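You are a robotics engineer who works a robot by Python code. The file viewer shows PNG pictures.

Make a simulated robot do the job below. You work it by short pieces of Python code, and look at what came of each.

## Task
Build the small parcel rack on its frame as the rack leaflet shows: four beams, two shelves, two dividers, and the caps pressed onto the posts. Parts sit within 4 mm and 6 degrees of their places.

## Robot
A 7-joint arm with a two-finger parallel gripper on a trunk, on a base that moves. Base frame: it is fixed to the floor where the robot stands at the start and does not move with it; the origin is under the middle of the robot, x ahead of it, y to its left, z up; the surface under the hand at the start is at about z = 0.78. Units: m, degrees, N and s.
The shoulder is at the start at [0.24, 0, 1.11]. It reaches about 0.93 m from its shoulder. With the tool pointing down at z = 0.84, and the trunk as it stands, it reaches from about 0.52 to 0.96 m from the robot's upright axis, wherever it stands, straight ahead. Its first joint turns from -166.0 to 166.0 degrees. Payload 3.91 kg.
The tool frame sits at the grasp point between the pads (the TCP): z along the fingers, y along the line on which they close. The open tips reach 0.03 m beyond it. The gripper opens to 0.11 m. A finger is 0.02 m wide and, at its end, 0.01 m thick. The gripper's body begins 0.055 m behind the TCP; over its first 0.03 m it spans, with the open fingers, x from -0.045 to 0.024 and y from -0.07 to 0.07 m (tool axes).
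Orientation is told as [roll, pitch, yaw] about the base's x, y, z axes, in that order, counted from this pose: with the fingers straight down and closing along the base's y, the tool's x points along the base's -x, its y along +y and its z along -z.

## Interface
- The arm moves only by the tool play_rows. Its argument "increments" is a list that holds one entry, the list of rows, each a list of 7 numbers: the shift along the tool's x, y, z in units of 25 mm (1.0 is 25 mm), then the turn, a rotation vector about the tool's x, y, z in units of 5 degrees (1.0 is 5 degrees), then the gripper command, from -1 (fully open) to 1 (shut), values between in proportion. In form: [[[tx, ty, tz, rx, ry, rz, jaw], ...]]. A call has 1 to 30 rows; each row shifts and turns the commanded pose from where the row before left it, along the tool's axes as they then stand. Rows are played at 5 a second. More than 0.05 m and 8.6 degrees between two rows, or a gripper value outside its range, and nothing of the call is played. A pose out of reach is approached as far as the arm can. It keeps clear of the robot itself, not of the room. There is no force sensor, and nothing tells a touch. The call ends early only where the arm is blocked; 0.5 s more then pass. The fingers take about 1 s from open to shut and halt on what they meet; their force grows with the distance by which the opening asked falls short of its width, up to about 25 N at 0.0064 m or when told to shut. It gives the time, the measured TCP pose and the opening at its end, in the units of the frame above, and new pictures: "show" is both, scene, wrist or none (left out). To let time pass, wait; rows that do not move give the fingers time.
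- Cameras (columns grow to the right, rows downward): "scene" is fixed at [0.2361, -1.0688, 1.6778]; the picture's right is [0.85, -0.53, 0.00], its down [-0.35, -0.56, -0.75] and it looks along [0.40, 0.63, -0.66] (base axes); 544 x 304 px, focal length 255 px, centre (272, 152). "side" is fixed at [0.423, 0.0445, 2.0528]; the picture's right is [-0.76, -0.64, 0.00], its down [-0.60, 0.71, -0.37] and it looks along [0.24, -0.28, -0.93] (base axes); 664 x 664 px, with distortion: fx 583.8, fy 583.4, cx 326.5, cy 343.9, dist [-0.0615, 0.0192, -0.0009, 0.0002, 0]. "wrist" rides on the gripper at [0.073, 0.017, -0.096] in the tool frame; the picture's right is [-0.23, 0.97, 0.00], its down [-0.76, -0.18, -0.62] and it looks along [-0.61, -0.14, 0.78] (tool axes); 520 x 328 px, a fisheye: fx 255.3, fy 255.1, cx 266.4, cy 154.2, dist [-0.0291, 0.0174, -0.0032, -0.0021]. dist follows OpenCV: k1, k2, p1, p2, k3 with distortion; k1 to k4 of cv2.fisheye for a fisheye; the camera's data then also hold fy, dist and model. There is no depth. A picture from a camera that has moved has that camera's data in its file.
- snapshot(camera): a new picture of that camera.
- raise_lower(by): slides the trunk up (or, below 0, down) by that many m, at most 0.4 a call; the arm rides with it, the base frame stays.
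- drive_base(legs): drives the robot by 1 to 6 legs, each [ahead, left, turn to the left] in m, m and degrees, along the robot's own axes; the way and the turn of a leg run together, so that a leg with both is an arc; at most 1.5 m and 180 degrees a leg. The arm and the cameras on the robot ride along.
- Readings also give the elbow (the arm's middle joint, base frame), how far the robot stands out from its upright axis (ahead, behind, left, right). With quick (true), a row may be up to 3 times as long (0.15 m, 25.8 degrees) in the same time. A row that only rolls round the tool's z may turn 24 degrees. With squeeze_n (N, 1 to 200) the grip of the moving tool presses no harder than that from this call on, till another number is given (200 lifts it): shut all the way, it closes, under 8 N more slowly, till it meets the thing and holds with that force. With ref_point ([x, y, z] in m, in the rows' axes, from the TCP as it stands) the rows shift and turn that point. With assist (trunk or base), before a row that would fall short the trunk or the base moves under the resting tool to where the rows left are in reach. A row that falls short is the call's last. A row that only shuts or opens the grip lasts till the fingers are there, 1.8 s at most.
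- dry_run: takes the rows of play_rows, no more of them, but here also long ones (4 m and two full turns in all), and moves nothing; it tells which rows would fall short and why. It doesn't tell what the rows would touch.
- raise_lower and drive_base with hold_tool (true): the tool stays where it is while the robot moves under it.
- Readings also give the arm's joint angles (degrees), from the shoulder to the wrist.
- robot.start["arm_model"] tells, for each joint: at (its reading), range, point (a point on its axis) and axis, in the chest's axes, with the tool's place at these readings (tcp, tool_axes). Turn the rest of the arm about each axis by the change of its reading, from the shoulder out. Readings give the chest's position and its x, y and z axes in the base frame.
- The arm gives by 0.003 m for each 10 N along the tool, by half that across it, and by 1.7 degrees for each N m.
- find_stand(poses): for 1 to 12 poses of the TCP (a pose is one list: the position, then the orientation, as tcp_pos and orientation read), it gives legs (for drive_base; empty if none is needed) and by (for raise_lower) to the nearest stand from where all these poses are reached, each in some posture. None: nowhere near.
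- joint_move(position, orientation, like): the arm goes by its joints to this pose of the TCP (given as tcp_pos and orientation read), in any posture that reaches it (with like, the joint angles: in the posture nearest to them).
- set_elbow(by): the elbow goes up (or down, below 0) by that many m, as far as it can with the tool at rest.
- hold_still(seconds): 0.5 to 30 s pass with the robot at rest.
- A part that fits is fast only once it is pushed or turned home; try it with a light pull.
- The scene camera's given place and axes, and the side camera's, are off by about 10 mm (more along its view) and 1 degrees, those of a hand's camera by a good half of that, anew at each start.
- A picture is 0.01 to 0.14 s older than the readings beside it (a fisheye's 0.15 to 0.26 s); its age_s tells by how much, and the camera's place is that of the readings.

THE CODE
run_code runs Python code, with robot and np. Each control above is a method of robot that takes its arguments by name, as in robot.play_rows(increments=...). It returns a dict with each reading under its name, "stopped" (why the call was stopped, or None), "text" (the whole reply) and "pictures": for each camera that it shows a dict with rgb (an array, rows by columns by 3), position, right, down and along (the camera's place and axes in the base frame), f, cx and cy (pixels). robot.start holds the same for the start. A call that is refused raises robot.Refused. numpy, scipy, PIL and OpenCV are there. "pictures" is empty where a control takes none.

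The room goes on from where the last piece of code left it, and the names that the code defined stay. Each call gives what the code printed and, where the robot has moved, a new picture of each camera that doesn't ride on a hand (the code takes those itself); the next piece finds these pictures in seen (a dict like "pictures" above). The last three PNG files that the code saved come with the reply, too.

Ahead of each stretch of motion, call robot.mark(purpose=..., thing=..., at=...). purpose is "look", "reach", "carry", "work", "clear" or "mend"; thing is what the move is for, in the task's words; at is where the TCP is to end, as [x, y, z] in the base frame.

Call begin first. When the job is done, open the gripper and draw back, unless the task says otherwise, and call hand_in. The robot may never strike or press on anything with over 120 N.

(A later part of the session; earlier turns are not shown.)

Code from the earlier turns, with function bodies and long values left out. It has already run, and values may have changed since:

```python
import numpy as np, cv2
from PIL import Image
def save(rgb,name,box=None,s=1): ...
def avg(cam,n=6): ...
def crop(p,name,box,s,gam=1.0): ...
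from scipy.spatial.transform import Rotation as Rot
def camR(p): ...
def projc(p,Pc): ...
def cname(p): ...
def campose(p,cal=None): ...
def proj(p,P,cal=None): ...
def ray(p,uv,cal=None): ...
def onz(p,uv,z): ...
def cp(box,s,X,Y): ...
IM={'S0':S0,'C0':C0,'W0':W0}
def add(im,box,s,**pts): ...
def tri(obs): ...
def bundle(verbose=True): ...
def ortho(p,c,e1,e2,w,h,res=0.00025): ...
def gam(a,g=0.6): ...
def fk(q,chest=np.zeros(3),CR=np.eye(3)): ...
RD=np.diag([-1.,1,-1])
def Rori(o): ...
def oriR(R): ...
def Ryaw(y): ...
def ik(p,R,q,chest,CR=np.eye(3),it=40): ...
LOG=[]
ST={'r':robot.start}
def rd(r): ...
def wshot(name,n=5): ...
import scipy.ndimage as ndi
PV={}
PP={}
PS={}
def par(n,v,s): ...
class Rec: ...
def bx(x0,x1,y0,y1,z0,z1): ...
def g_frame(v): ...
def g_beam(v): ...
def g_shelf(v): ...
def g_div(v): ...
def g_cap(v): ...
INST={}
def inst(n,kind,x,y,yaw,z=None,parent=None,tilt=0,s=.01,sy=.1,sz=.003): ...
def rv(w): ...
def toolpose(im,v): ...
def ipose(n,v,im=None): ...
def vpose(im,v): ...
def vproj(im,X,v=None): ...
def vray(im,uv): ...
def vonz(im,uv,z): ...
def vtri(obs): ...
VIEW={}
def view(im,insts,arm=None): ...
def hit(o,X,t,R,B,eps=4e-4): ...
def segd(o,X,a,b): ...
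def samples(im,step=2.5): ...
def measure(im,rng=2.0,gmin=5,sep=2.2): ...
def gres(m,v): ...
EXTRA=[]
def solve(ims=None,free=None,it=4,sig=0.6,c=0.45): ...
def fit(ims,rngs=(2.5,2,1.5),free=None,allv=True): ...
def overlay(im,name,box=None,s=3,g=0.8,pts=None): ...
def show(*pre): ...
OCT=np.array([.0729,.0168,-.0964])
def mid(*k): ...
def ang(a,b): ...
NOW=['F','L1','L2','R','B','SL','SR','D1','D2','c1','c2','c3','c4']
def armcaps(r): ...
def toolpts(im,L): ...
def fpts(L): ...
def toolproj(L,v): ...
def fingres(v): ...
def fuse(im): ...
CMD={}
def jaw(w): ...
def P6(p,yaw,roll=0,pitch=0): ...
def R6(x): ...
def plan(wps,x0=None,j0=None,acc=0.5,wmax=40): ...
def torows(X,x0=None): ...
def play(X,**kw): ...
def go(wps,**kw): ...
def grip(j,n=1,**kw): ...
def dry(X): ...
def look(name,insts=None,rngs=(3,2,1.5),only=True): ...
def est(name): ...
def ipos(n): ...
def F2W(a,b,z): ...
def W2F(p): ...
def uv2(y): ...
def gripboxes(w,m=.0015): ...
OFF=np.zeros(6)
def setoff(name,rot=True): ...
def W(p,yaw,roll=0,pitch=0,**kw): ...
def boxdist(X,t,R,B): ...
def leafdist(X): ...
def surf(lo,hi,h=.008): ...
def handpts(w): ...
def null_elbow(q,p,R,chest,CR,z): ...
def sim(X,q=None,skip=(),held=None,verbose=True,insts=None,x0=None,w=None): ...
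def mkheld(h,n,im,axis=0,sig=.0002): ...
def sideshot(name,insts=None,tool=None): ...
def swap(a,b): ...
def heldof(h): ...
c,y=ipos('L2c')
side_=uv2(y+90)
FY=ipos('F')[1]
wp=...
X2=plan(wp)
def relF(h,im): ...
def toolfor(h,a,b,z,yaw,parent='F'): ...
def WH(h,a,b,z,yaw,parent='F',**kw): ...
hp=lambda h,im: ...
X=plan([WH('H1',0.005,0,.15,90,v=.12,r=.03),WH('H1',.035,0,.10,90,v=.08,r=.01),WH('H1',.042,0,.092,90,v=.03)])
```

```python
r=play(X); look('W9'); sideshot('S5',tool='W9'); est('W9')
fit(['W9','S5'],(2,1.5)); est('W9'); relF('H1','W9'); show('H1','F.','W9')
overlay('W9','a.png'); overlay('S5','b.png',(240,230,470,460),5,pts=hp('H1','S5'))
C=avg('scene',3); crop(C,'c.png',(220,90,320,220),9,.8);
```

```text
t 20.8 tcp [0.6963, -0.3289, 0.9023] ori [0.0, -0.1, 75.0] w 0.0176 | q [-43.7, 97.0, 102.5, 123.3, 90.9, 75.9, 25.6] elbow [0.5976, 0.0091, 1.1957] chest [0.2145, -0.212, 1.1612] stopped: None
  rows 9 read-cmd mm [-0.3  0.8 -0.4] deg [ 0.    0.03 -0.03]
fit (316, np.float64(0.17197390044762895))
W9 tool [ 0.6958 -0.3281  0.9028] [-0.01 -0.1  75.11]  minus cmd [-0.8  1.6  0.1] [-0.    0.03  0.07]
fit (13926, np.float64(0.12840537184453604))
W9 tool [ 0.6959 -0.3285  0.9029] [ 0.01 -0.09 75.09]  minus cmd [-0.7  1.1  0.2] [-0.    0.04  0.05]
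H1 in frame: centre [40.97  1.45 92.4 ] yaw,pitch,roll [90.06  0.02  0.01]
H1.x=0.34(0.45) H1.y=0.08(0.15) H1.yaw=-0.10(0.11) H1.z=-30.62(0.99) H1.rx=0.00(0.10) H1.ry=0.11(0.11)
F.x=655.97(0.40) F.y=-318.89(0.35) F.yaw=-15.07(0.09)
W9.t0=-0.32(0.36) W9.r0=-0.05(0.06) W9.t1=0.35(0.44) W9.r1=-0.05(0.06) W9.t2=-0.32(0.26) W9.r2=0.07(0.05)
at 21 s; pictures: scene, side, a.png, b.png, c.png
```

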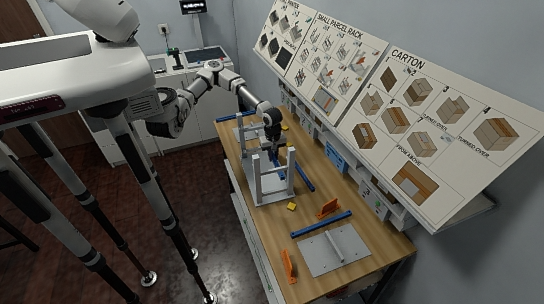

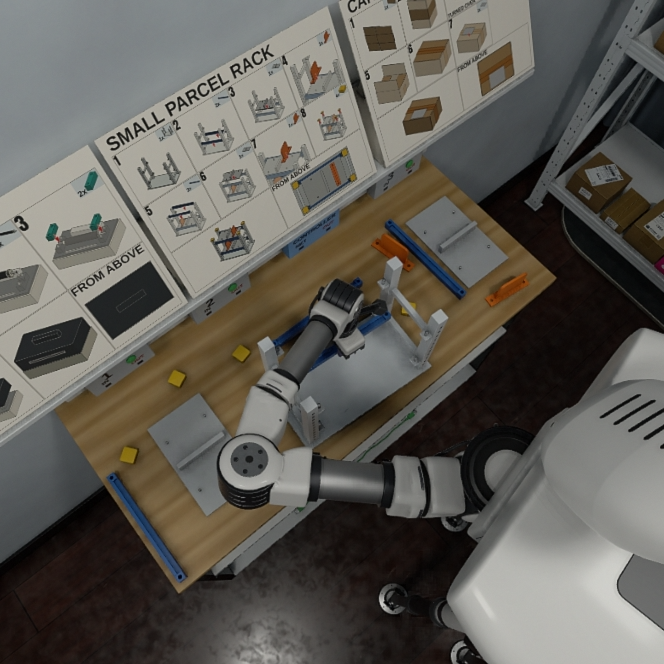

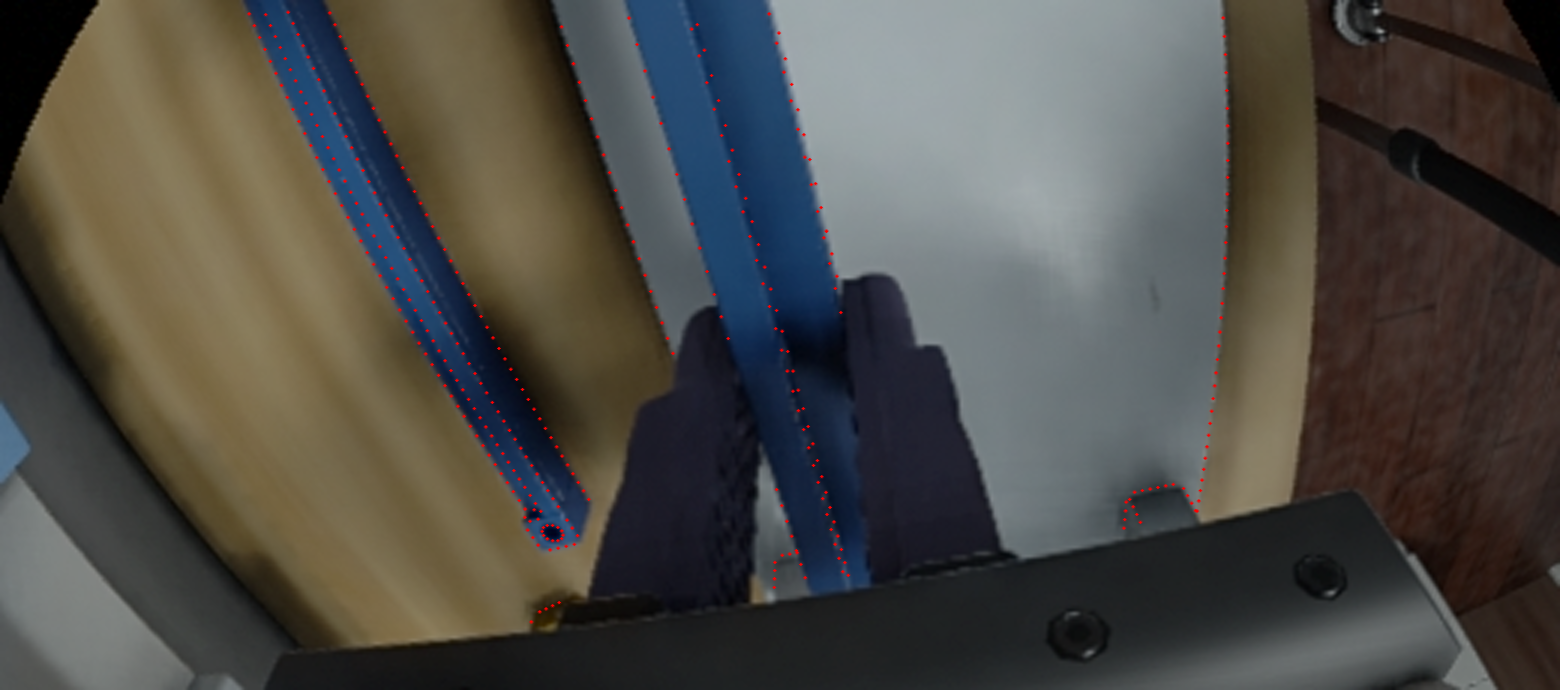

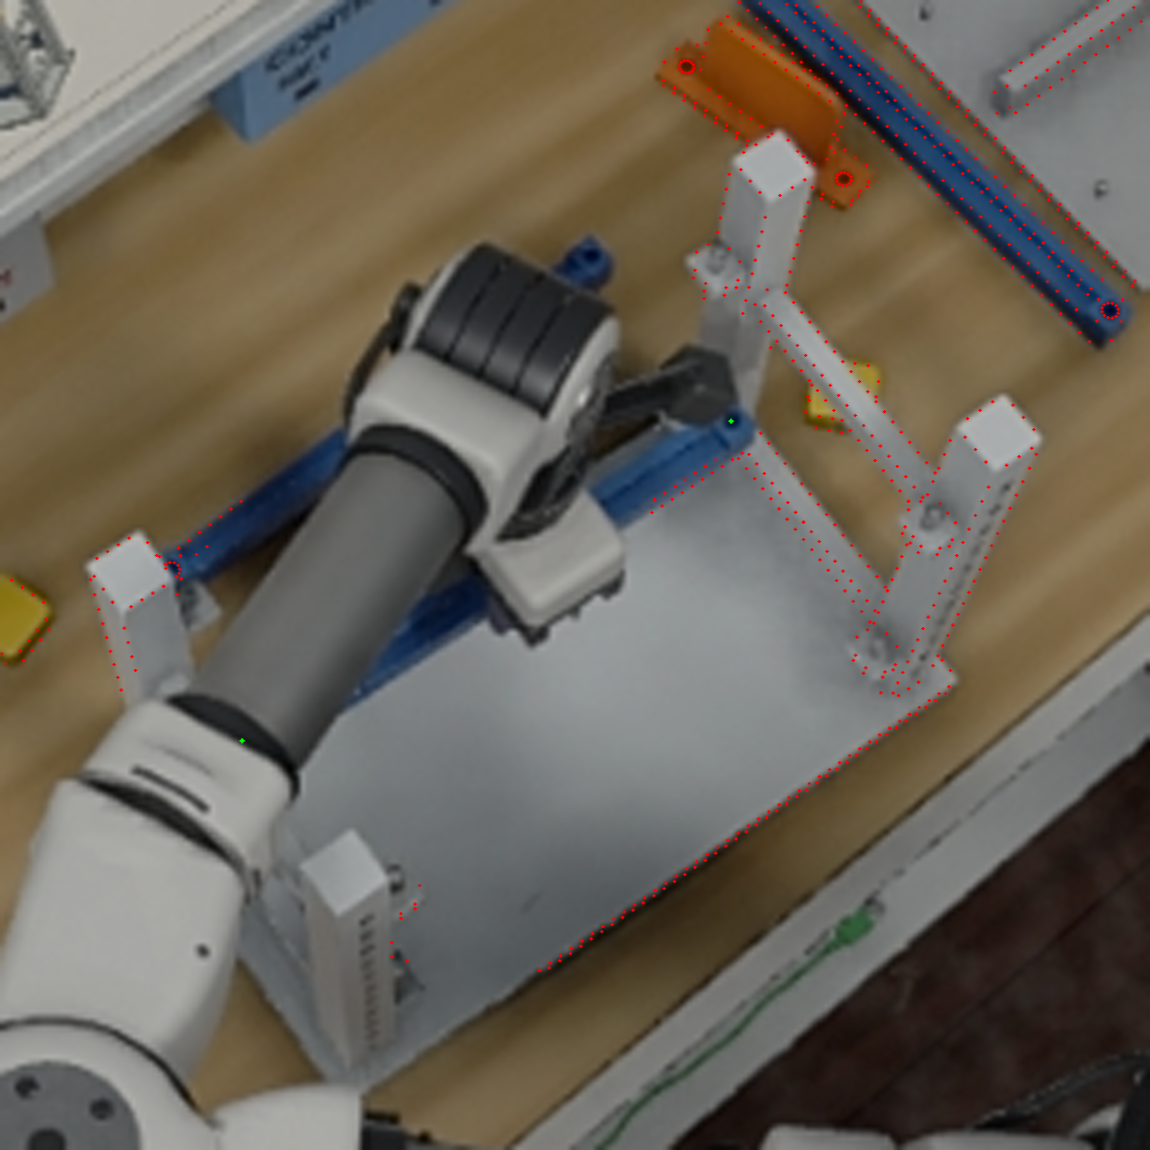

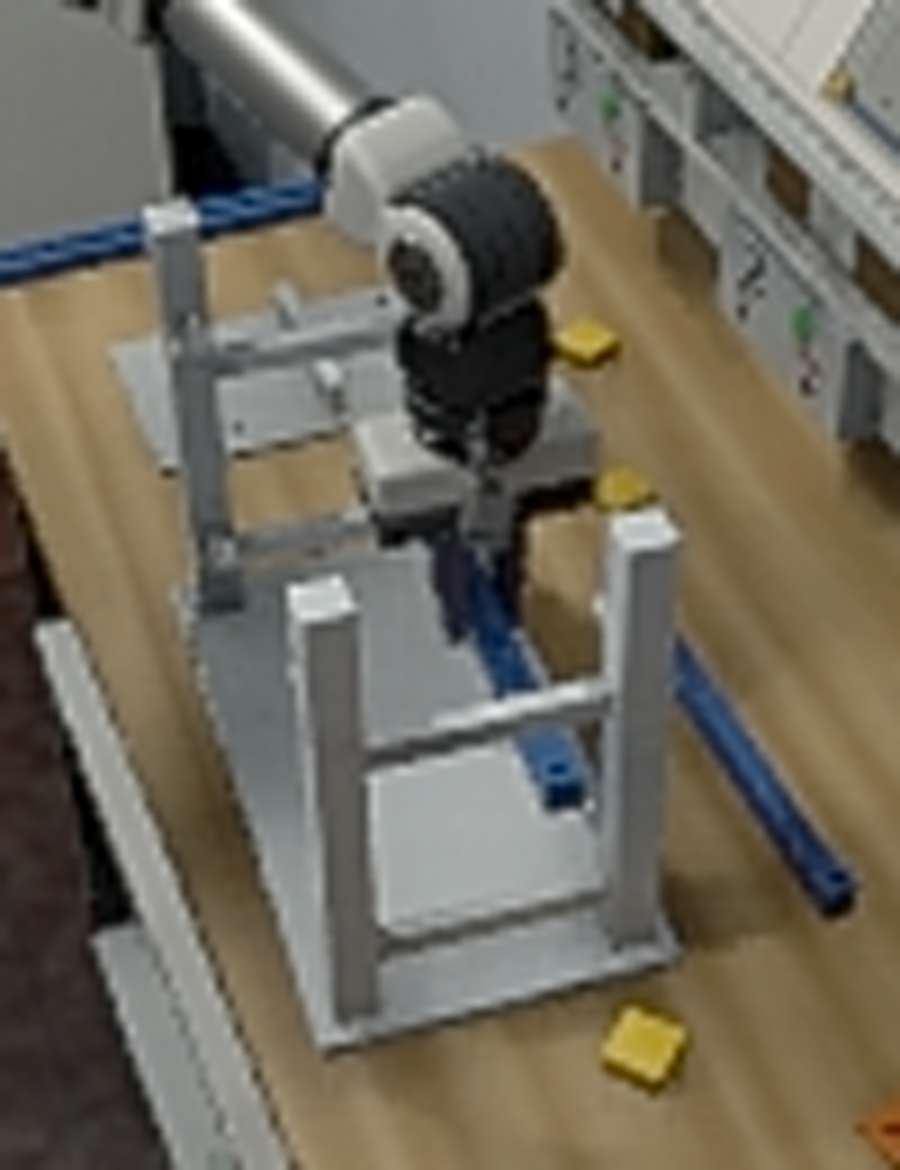

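```python
OFF[:]=[-.0006,.0009,.0001,0,0,0.03]
X=plan([WH('H1',.047,0,.091,90,v=.03,r=.003),WH('H1',.066,0,.089,90,v=.035,r=.003),WH('H1',.0699,0,.086,90,v=.02)])
r=play(X); look('W10'); sideshot('S6',tool='W10'); est('W10')
fit(['W10','S6'],(2,1.5)); est('W10'); relF('H1','W10'); show('H1','F.','W10')
overlay('W10','a.png'); overlay('S6','b.png',(340,260,440,360),9,pts=hp('H1','S6'));
```

```text
t 22.2 tcp [0.7243, -0.3379, 0.8945] ori [0.0, -0.1, 75.0] w 0.0176 | q [-40.7, 95.9, 103.1, 117.4, 90.7, 75.8, 28.5] elbow [0.6087, -0.0112, 1.1886] chest [0.2145, -0.2119, 1.1612] stopped: None
  rows 6 read-cmd mm [ 0.3  0.5 -1.9] deg [-0.01  0.01  0.  ]
fit (234, np.float64(0.11852754795898937))
W10 tool [ 0.7225 -0.3382  0.8967] [ 0.12 -0.02 75.05]  minus cmd [-1.5  0.1  0.3] [-0.06  0.15  0.05]
fit (14891, np.float64(0.12375971463681329))
W10 tool [ 0.7228 -0.3383  0.8966] [ 0.11 -0.02 75.05]  minus cmd [-1.2  0.1  0.2] [-0.06  0.14  0.05]
H1 in frame: centre [69.11 -1.11 86.24] yaw,pitch,roll [90.02  0.1   0.1 ]
H1.x=0.35(0.44) H1.y=0.09(0.15) H1.yaw=-0.04(0.10) H1.z=-30.55(0.97) H1.rx=-0.02(0.10) H1.ry=0.12(0.11)
F.x=656.32(0.37) F.y=-318.92(0.34) F.yaw=-15.01(0.09)
W10.t0=-1.27(0.34) W10.r0=-0.01(0.06) W10.t1=-0.17(0.48) W10.r1=0.06(0.06) W10.t2=1.06(0.26) W10.r2=0.04(0.05)
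at 22 s; pictures: scene, side, a.png, b.png
```

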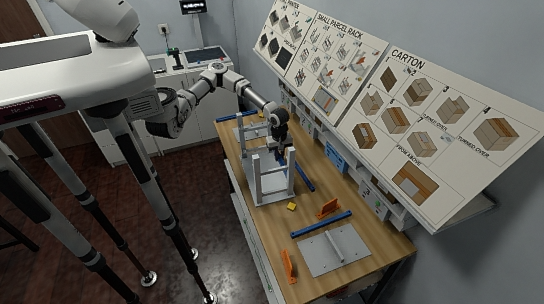

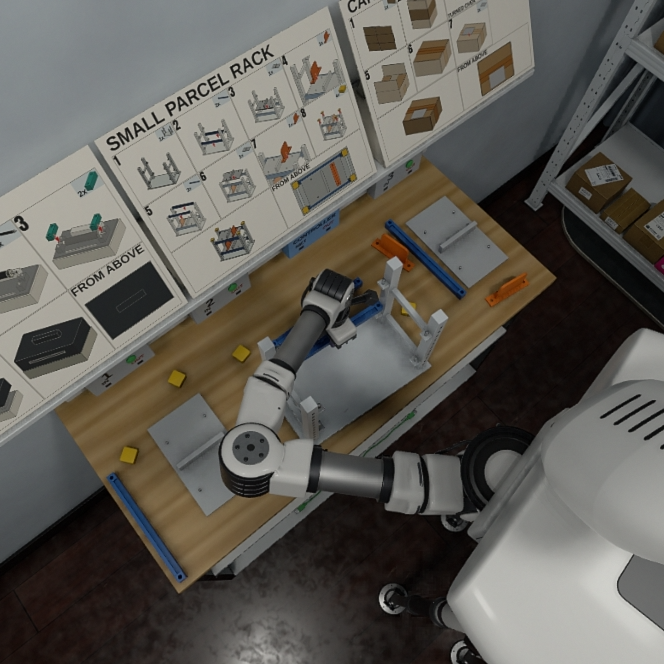

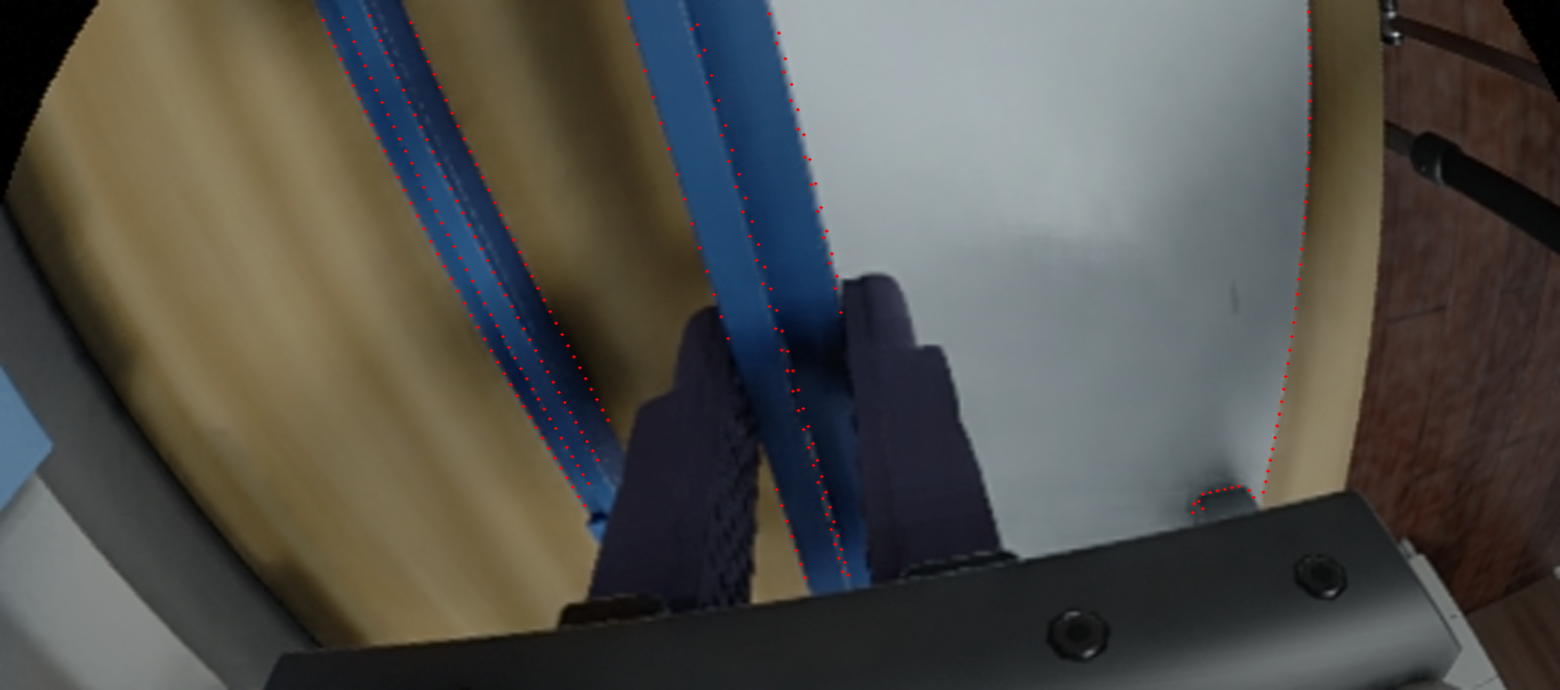

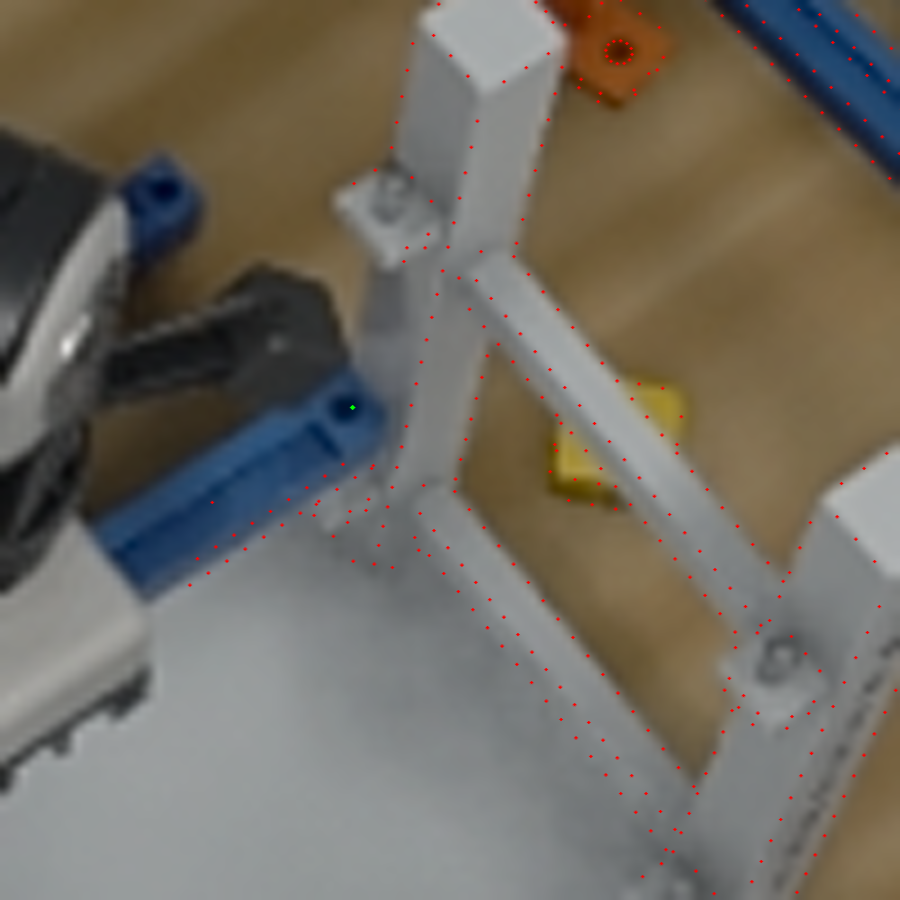

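```python
def darkspot(im,uv,rad=2.6):
    g=IM[im]['rgb'].astype(np.float32).mean(2); uv=np.array(uv,float)
    for _ in range(6):
        d=np.arange(-rad,rad+.01,.2); U,V=np.meshgrid(d,d); I=cv2.remap(g,(uv[0]+U).astype(np.float32),(uv[1]+V).astype(np.float32),cv2.INTER_CUBIC); m=np.hypot(U,V)<rad
        lo=I[np.hypot(U,V)<1.2].min(); hi=np.median(I[m&(np.hypot(U,V)>rad-.4)]); w=np.clip(lo+.6*(hi-lo)-I,0,None)*m
        uv=uv+np.array([(w*U).sum(),(w*V).sum()])/w.sum()
    return uv
def holeobs(im,h,s,w=2.5,add=True):
    kind=INST[h]['kind']
    def X(v):
        t,R=ipose(h,v,im); return t+R@(np.array([s*v['b_p'],0,v['b_h']]) if kind=='beam' else np.array([s*v['d_p'],0,v['d_t']]))
    uv0=vproj(im,X(PV))[0]; uv=darkspot(im,uv0); print(im,h,s,'hole seen - predicted px',(uv-uv0).round(2))
    if add: EXTRA.append(dict(fn=lambda v:vproj(im,X(v),v)[0]-uv,w=np.full(2,w),c=1,tag=im))
for im,h,s in[('S0','R',1),('S0','R',-1),('S0','B',1),('S0','L2',1),('S0','L2',-1),('S0','L1',1),('S0','L1',-1),('S3','H1',-1)]: holeobs(im,h,s,add=False)
for im in('S4','S5','S6'): holeobs(im,'H1',-1)
solve(); est('W10'); relF('H1','W10'); relF('H1','W9');show('H1','F.','W10','wrist')
for im in('S4','S5','S6'): holeobs(im,'H1',-1,add=False)
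```

```text
S0 R 1 hole seen - predicted px [0.07 0.01]
S0 R -1 hole seen - predicted px [0.07 0.  ]
S0 B 1 hole seen - predicted px [-0.02 -0.01]
S0 L2 1 hole seen - predicted px [-0.08 -0.  ]
S0 L2 -1 hole seen - predicted px [0.07 0.06]
S0 L1 1 hole seen - predicted px [-0.03 -0.06]
S0 L1 -1 hole seen - predicted px [0.02 0.03]
S3 H1 -1 hole seen - predicted px [ 0.09 -0.  ]
S4 H1 -1 hole seen - predicted px [-0.7  -0.29]
S5 H1 -1 hole seen - predicted px [ 0.04 -0.35]
S6 H1 -1 hole seen - predicted px [-0.69  0.04]
W10 tool [ 0.723  -0.3379  0.8965] [ 0.14 -0.02 75.06]  minus cmd [-1.1  0.5  0.1] [-0.06  0.16  0.06]
H1 in frame: centre [69.2  -0.37 86.16] yaw,pitch,roll [90.08  0.11  0.12]
H1 in frame: centre [41.    1.39 92.44] yaw,pitch,roll [90.11  0.03 -0.01]
H1.x=0.53(0.39) H1.y=0.08(0.15) H1.yaw=-0.03(0.10) H1.z=-30.68(0.96) H1.rx=-0.01(0.10) H1.ry=0.12(0.11)
F.x=656.24(0.36) F.y=-318.99(0.33) F.yaw=-15.04(0.09)
W10.t0=-1.12(0.33) W10.r0=-0.01(0.06) W10.t1=0.24(0.44) W10.r1=0.08(0.06) W10.t2=0.97(0.26) W10.r2=0.05(0.05)
wrist.c0=-0.95(0.22) wrist.c1=3.42(0.52) wrist.c2=4.13(0.90) wrist.c3=0.13(0.03) wrist.c4=0.45(0.06) wrist.c5=-0.14(0.07)
S4 H1 -1 hole seen - predicted px [-0.46 -0.23]
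S5 H1 -1 hole seen - predicted px [ 0.08 -0.28]
S6 H1 -1 hole seen - predicted px [-0.36 -0.08]
at 22 s; pictures: none, as the robot has not moved
```

```python
OFF[:]=[-.0011,.0003,.0001,0,0.1,0.05]
X=plan([WH('H1',.0699,0,.083,90,v=.015,r=.001),WH('H1',.0699,0,.0655,90,v=.02)])
r=play(X); look('W11'); sideshot('S7',tool='W11'); est('W11'); relF('H1','W11')
overlay('W11','a.png'); overlay('S7','b.png',(340,260,440,360),9,pts=hp('H1','S7'));
C=avg('scene',3); crop(C,'c.png',(220,90,320,220),9,.8);
```

```text
t 23.7 tcp [0.7249, -0.3369, 0.8759] ori [0.0, -0.1, 75.0] w 0.0176 | q [-40.2, 94.4, 105.3, 116.8, 92.9, 74.4, 28.3] elbow [0.6109, -0.0079, 1.1762] chest [0.214, -0.2125, 1.161] stopped: None
  rows 6 read-cmd mm [0.1 1.1 0.2] deg [-0.12  0.02  0.07]
fit (218, np.float64(0.1667638155141375))
W11 tool [ 0.7242 -0.3378  0.8787] [ 0.04 -0.07 75.09]  minus cmd [-0.6  0.3  3. ] [-0.14  0.07  0.16]
H1 in frame: centre [70.39  0.07 68.4 ] yaw,pitch,roll [90.11  0.06  0.03]
at 24 s; pictures: scene, side, a.png, b.png, c.png
```

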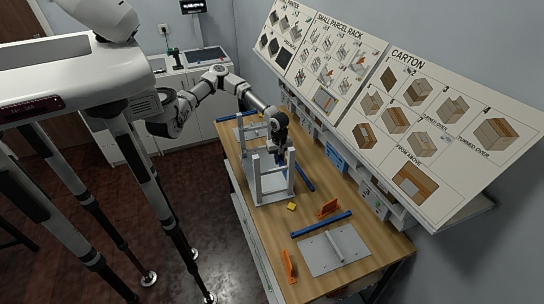

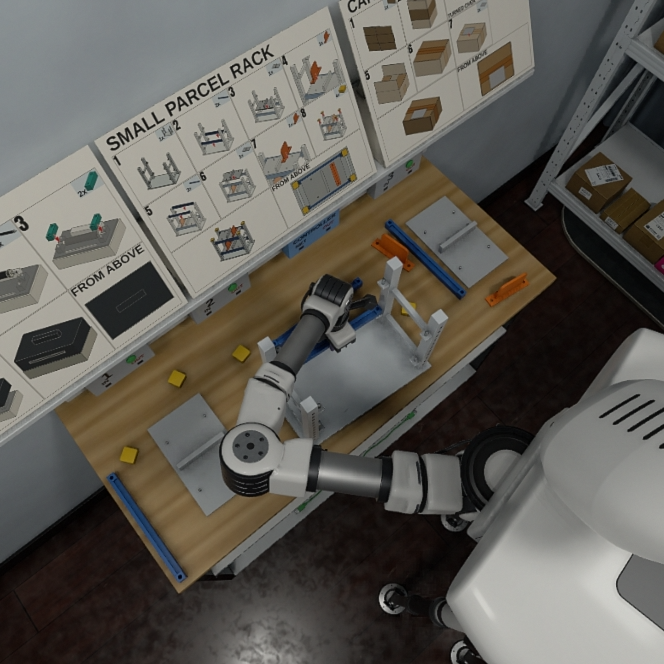

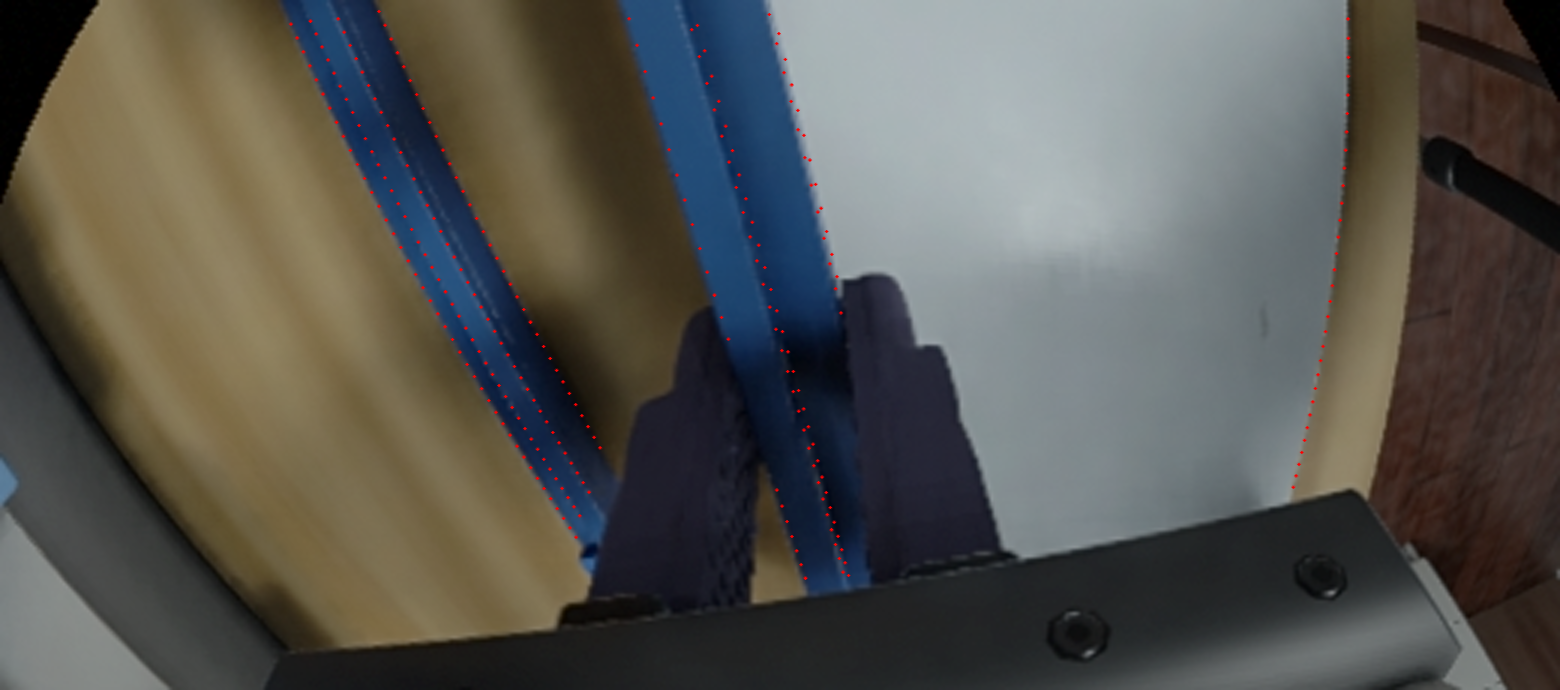

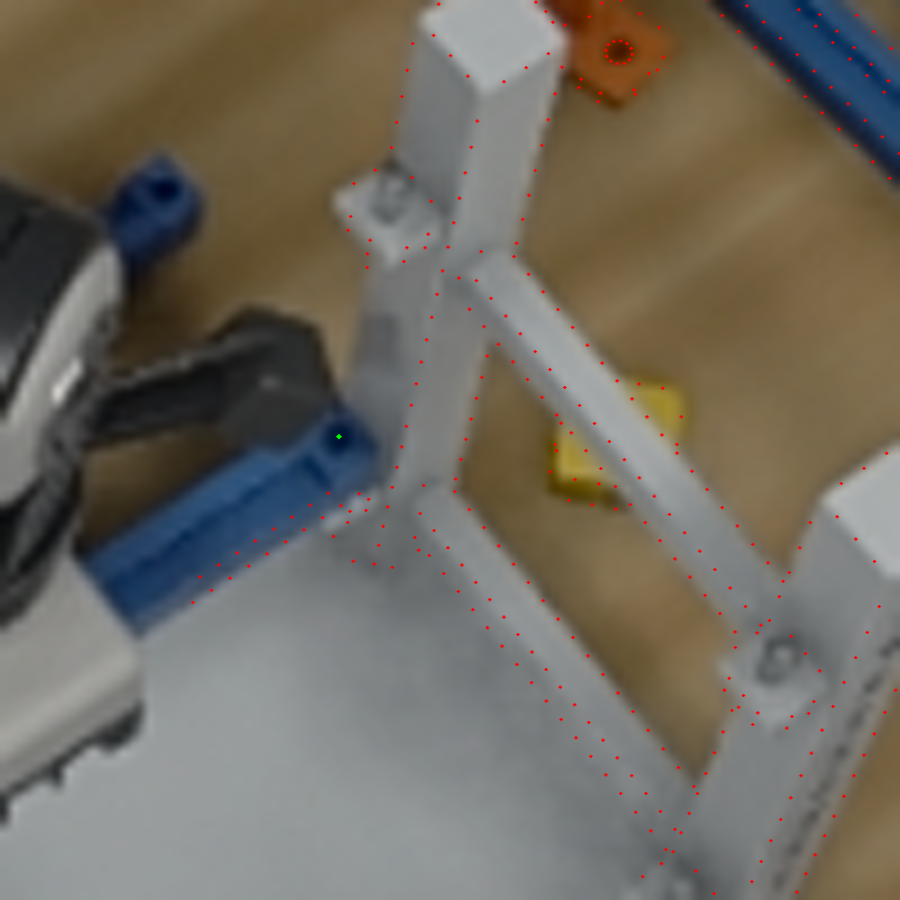

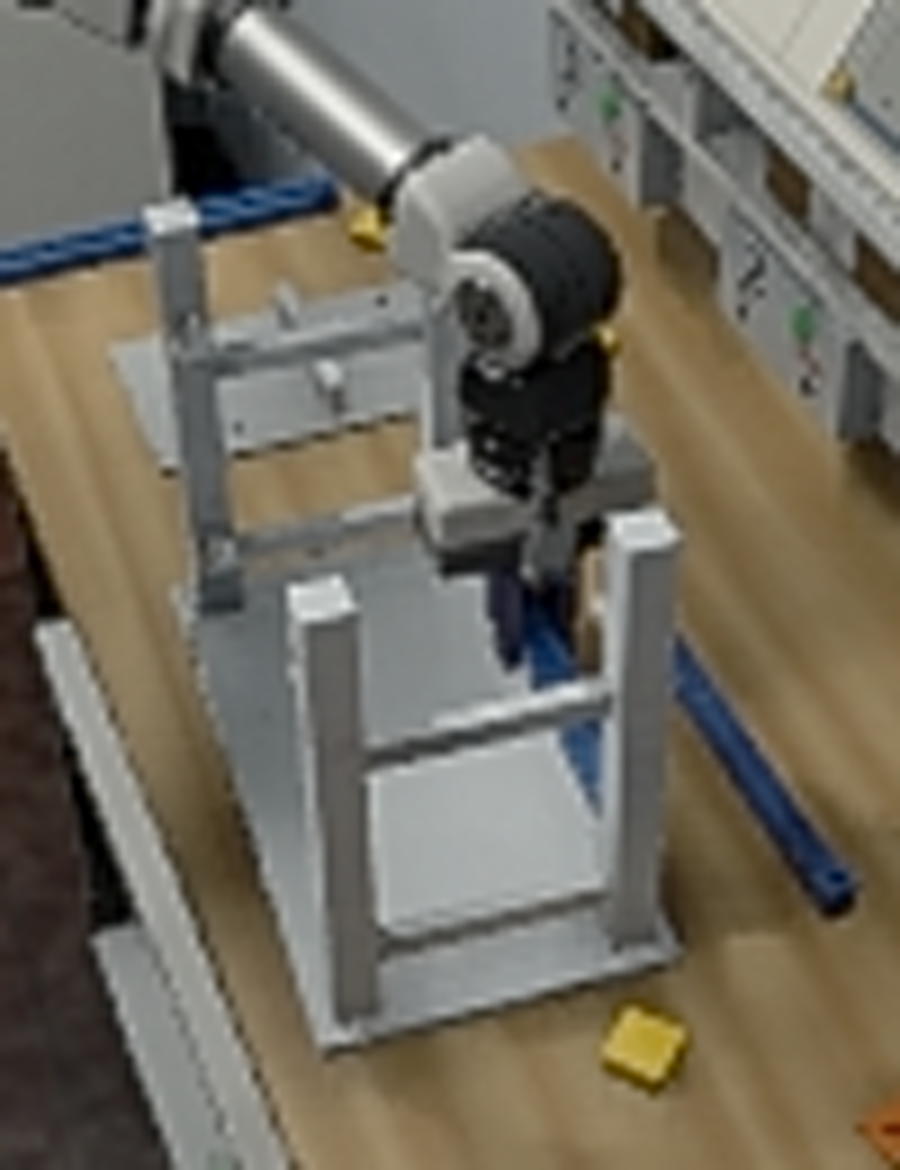

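```python
def copyheld(h,h2,tilt=.03,sz=.005):
    inst(h2,INST[h]['kind'],PV[h+'.x'],PV[h+'.y'],np.degrees(PV[h+'.yaw']),z=PV[h+'.z'],parent='tool',tilt=tilt,s=.001,sy=.01,sz=sz)
    for k in('rx','ry'): PV[h2+'.'+k]=PP[h2+'.'+k]=PV[h+'.'+k]
copyheld('H1','H1b'); L=[n if n!='H1' else 'H1b' for n in NOW]; view('W11',L); VIEW['S7']['insts']=L
fit(['W11'],(4,3,2,1.5),free=lambda k:k[:4] in('W11.','H1b.'),allv=False); show('H1','W11'); est('W11'); relF('H1b','W11')
print(IM['W11']['position']-Rori(IM['W11']['ori'])@OCT)
a=overlay('W11','a.png',(180,0,340,210),5,.6); b=overlay('W10','a.png',(180,0,340,210),5,.6); Image.fromarray(np.hstack([b,a])).save('a.png')
```

```text
fit (221, np.float64(0.12640002885207277))
H1.x=0.53(0.39) H1.y=0.08(0.15) H1.yaw=-0.03(0.10) H1.z=-30.68(0.96) H1.rx=-0.01(0.10) H1.ry=0.12(0.11) H1b.x=0.53(1.00) H1b.y=-0.50(0.20) H1b.yaw=0.10(0.20) H1b.z=-28.21(1.19) H1b.rx=-1.70(0.60) H1b.ry=-0.35(1.16)
W11.t0=-0.13(0.24) W11.r0=-0.00(0.06) W11.t1=0.16(0.59) W11.r1=0.04(0.06) W11.t2=2.13(0.14) W11.r2=0.02(0.05)
W11 tool [ 0.7242 -0.3378  0.8787] [ 0.04 -0.07 75.09]  minus cmd [-0.6  0.3  3. ] [-0.14  0.07  0.16]
H1b in frame: centre [70.98  0.07 70.86] yaw,pitch,roll [90.24 -0.42 -1.66]
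[ 0.7238 -0.339   0.8773]
at 24 s; pictures: a.png
```

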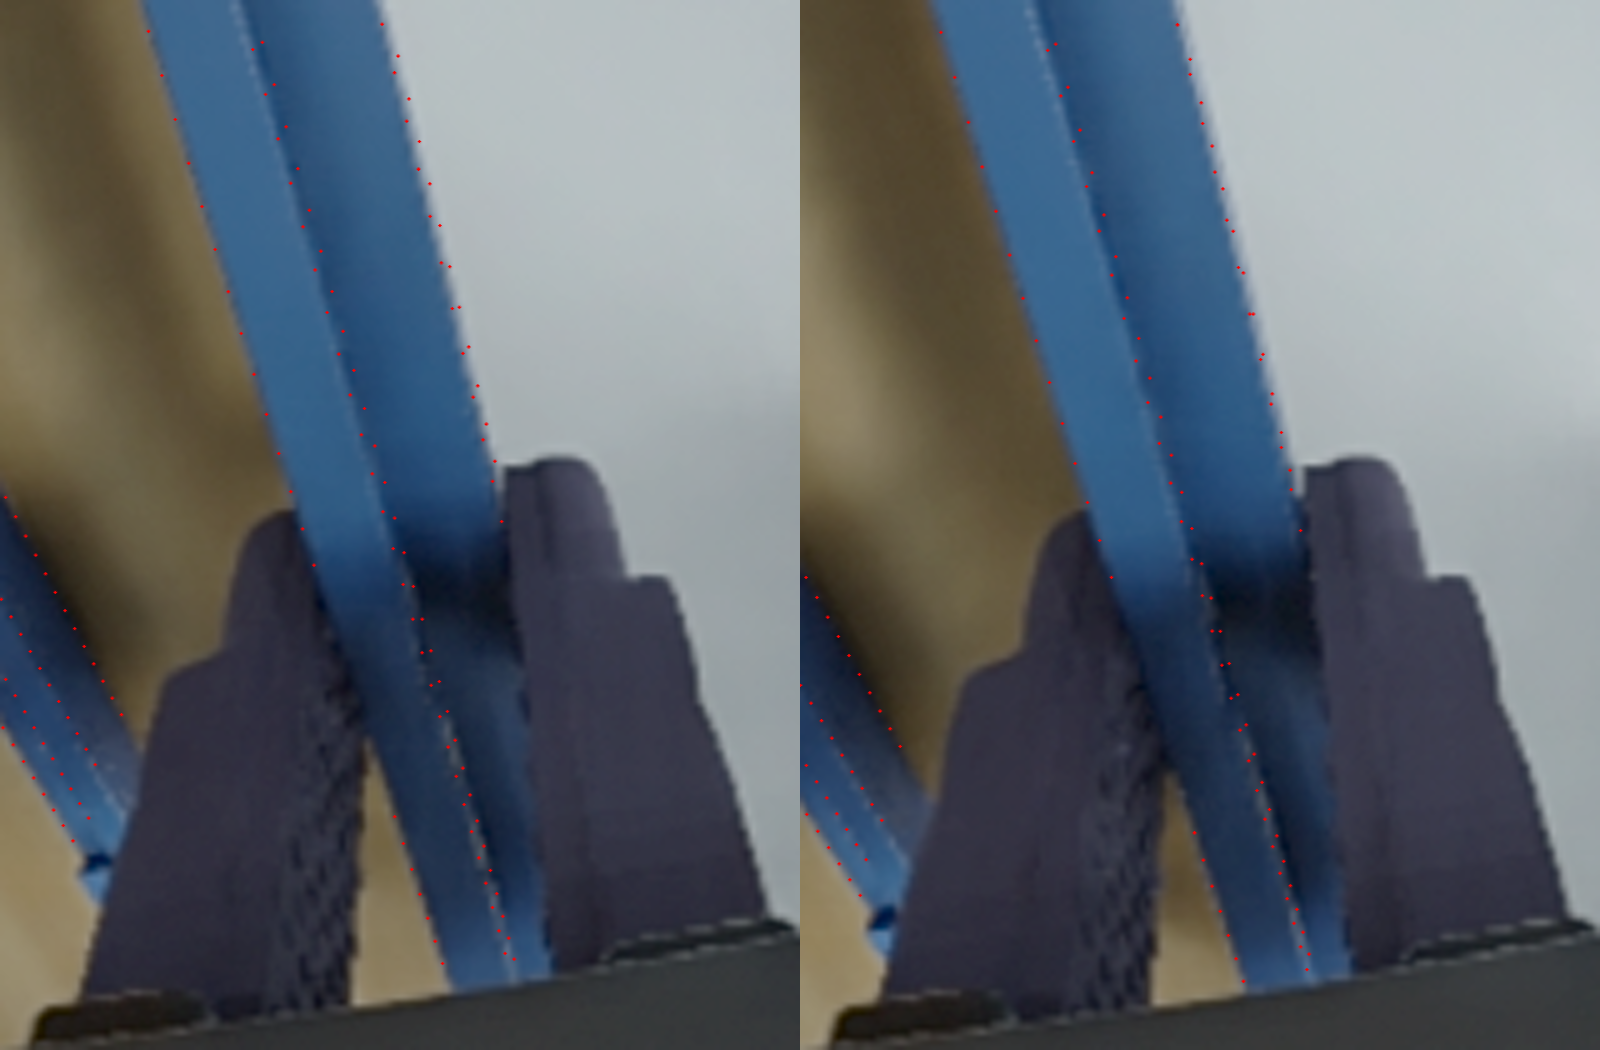

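```python
for l in LOG:
    r=l['r']; p,R,_,_=fk(r['joint angles'],np.array([.2140,-.2121,1.161]),rv([0,0,np.radians(-.39)]))
    print(r['t'],'fk-cmd',((p-l['cmd'][:3])*1000).round(1),'read-cmd',((np.array(r['tcp_pos'])-l['cmd'][:3])*1000).round(1),'chest',r['chest position'],r['trunk travel left (down, up)'],r['robot x, y, heading'])
def fpts(L):
    t,R=ipose('F',PV); return t+np.array(L)@R.T
pegs=fpts([[sa*PV['f_pa'],sb*PV['b_p'],z+h] for sa in(-1,1) for sb in(-1,1) for z in(PV['f_zl'],PV['f_zu']) for h in (0,.016)])
a=overlay('W8','a.png',(315,105,365,150),16,.9,pegs); b=overlay('W1','a.png',(100,15,150,60),16,.9,pegs); c=overlay('W1','a.png',(110,80,160,125),16,.9,pegs); d=overlay('W3','a.png',(140,140,190,185),16,.9,pegs)
Image.fromarray(np.vstack([np.hstack([a,b]),np.hstack([c,d])])).save('a.png')
```

```text
6.2 fk-cmd [-0.3 -1.8  2.8] read-cmd [-1.1 -3.4  0.9] chest [0.2138, -0.2131, 1.1584] [-0.675, 0.007] [0.072, -0.2134, -0.5]
8.2 fk-cmd [ 0.8 -0.3  1.8] read-cmd [-0.6 -0.6  0.5] chest [0.2125, -0.2126, 1.1612] [-0.675, 0.007] [0.072, -0.2134, -0.5]
9.2 fk-cmd [0.2 0.2 1.6] read-cmd [ 0.5 -0.7  1. ] chest [0.2126, -0.2126, 1.1611] [-0.675, 0.007] [0.072, -0.2133, -0.5]
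11.7 fk-cmd [-0.1  0.6  0.8] read-cmd [-1.4 -0.5 -0.6] chest [0.2135, -0.2121, 1.1585] [-0.675, 0.007] [0.072, -0.2134, -0.5]
12.7 fk-cmd [-0.1  0.6  0.8] read-cmd [-1.5 -0.7 -0.6] chest [0.2136, -0.2121, 1.1585] [-0.675, 0.007] [0.072, -0.2134, -0.5]
18.6 fk-cmd [-0.1  1.2  1.1] read-cmd [-0.8  0.1  0.4] chest [0.2144, -0.2118, 1.1612] [-0.675, 0.007] [0.072, -0.2134, -0.5]
20.8 fk-cmd [0.5 1.8 0.3] read-cmd [-0.3  0.8 -0.4] chest [0.2145, -0.212, 1.1612] [-0.675, 0.007] [0.072, -0.2134, -0.5]
22.2 fk-cmd [ 1.3  1.  -0.9] read-cmd [ 0.3  0.5 -1.9] chest [0.2145, -0.2119, 1.1612] [-0.675, 0.007] [0.072, -0.2134, -0.5]
23.7 fk-cmd [ 0.2  0.3 -0.2] read-cmd [0.1 1.1 0.2] chest [0.214, -0.2125, 1.161] [-0.675, 0.007] [0.072, -0.2134, -0.5]
at 24 s; pictures: a.png
```

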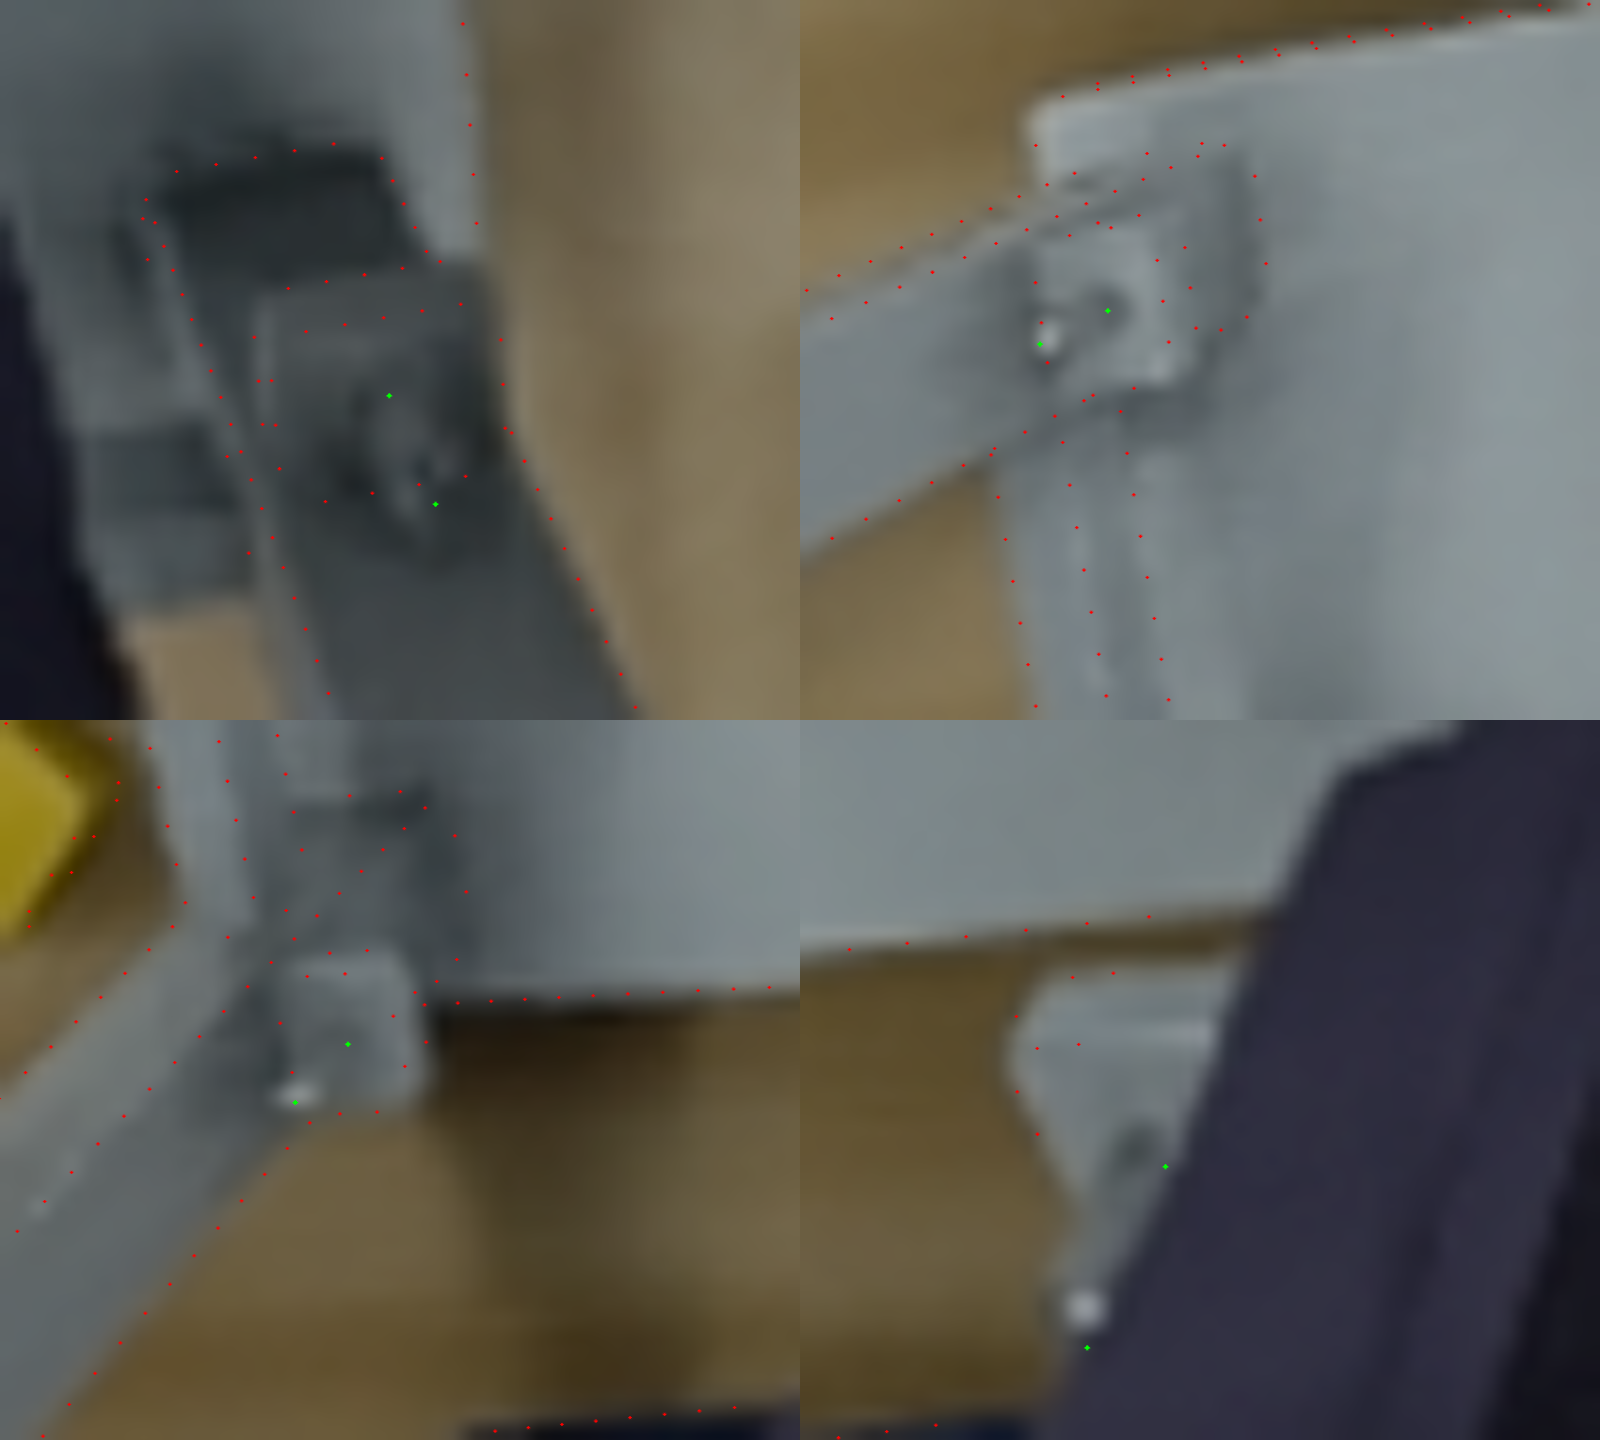

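```python
def edgeshift(im0,im1,h):
    out=[]
    for nm,(yy,zz) in dict(lipout=(-PV['b_w'],PV['b_h']),lipin=(PV['b_yl'],PV['b_h']),ledge=(PV['b_w'],PV['b_hl'])).items():
        t,R=ipose(h,PV,im0)
        for x in np.arange(-.06,.05,.01):
            xs=x+np.linspace(-.005,.005,15); X=t+np.c_[xs,np.full(15,yy),np.full(15,zz)]@R.T; uv=vproj(im0,X)
            if uv[:,1].min()<1 or uv[:,1].max()>192: continue
            tg=uv[-1]-uv[0]; tg/=np.linalg.norm(tg); n=np.array([tg[1],-tg[0]]); off=np.arange(-7,7.01,.1); Q=(uv[:,None]+off[None,:,None]*n).astype(np.float32); pos=[]
            for im in(im0,im1):
                pr=cv2.remap(IM[im]['rgb'].astype(np.float32),Q[...,0],Q[...,1],cv2.INTER_CUBIC).mean(0); g=np.linalg.norm(ndi.gaussian_filter1d(pr,6,axis=0,order=1),axis=1); g[:15]=0;g[-15:]=0; pos.append(off[g.argmax()])
            sz=((vproj(im0,X[7]+[0,0,.001])[0]-uv[7])@n); sy=((vproj(im0,X[7]+R[:,1]*.001)[0]-uv[7])@n)
            out.append((nm,round(x,3),round(pos[1]-pos[0],2),round(sz,3),round(sy,2),round((pos[1]-pos[0])/sz,1)))
    for o in out: print(*o)
edgeshift('W10','W11','H1')
holeobs('S7','H1',-1,add=False)
a=crop(IM['S6'],'a.png',(355,290,400,335),18,.7); b=crop(IM['S7'],'a.png',(355,290,400,335),18,.7); Image.fromarray(np.hstack([a,b])).save('a.png')
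crop(IM['S7'],'b.png',(250,310,360,420),10,.7);
```

```text
lipout -0.06 -1.5 -0.539 2.42 2.8
lipout -0.05 -1.4 -0.525 2.36 2.7
lipout -0.04 -1.4 -0.508 2.29 2.8
lipout -0.03 -1.4 -0.491 2.21 2.9
lipout -0.02 -1.6 -0.472 2.13 3.4
lipout -0.01 -1.4 -0.453 2.04 3.1
lipout 0.0 -1.2 -0.434 1.95 2.8
lipout 0.01 -1.2 -0.415 1.87 2.9
lipout 0.02 -1.0 -0.396 1.79 2.5
lipout 0.03 -1.0 -0.379 1.71 2.6
lipin -0.06 -1.3 -0.37 2.48 3.5
lipin -0.05 -1.3 -0.36 2.42 3.6
lipin -0.04 -1.3 -0.349 2.34 3.7
lipin -0.03 -1.1 -0.337 2.26 3.3
lipin -0.02 -1.2 -0.324 2.18 3.7
lipin -0.01 -2.8 -0.31 2.09 9.0
lipin 0.0 -0.9 -0.297 2.0 3.0
lipin 0.01 -1.0 -0.284 1.91 3.5
lipin 0.02 -0.8 -0.271 1.82 3.0
lipin 0.03 -0.9 -0.259 1.74 3.5
ledge -0.05 -1.0 -0.114 2.33 8.8
ledge -0.04 -1.1 -0.111 2.26 9.9
ledge -0.03 -1.0 -0.107 2.19 9.3
ledge -0.02 -0.3 -0.103 2.11 2.9
ledge -0.01 0.1 -0.099 2.03 -1.0
ledge 0.0 0.0 -0.095 1.95 -0.0
ledge 0.01 2.0 -0.091 1.87 -21.9
ledge 0.02 0.0 -0.087 1.79 -0.0
ledge 0.03 -9.5 -0.084 1.71 113.6
ledge 0.04 -2.4 -0.08 1.64 30.0
S7 H1 -1 hole seen - predicted px [0.16 0.12]
at 24 s; pictures: a.png, b.png
```

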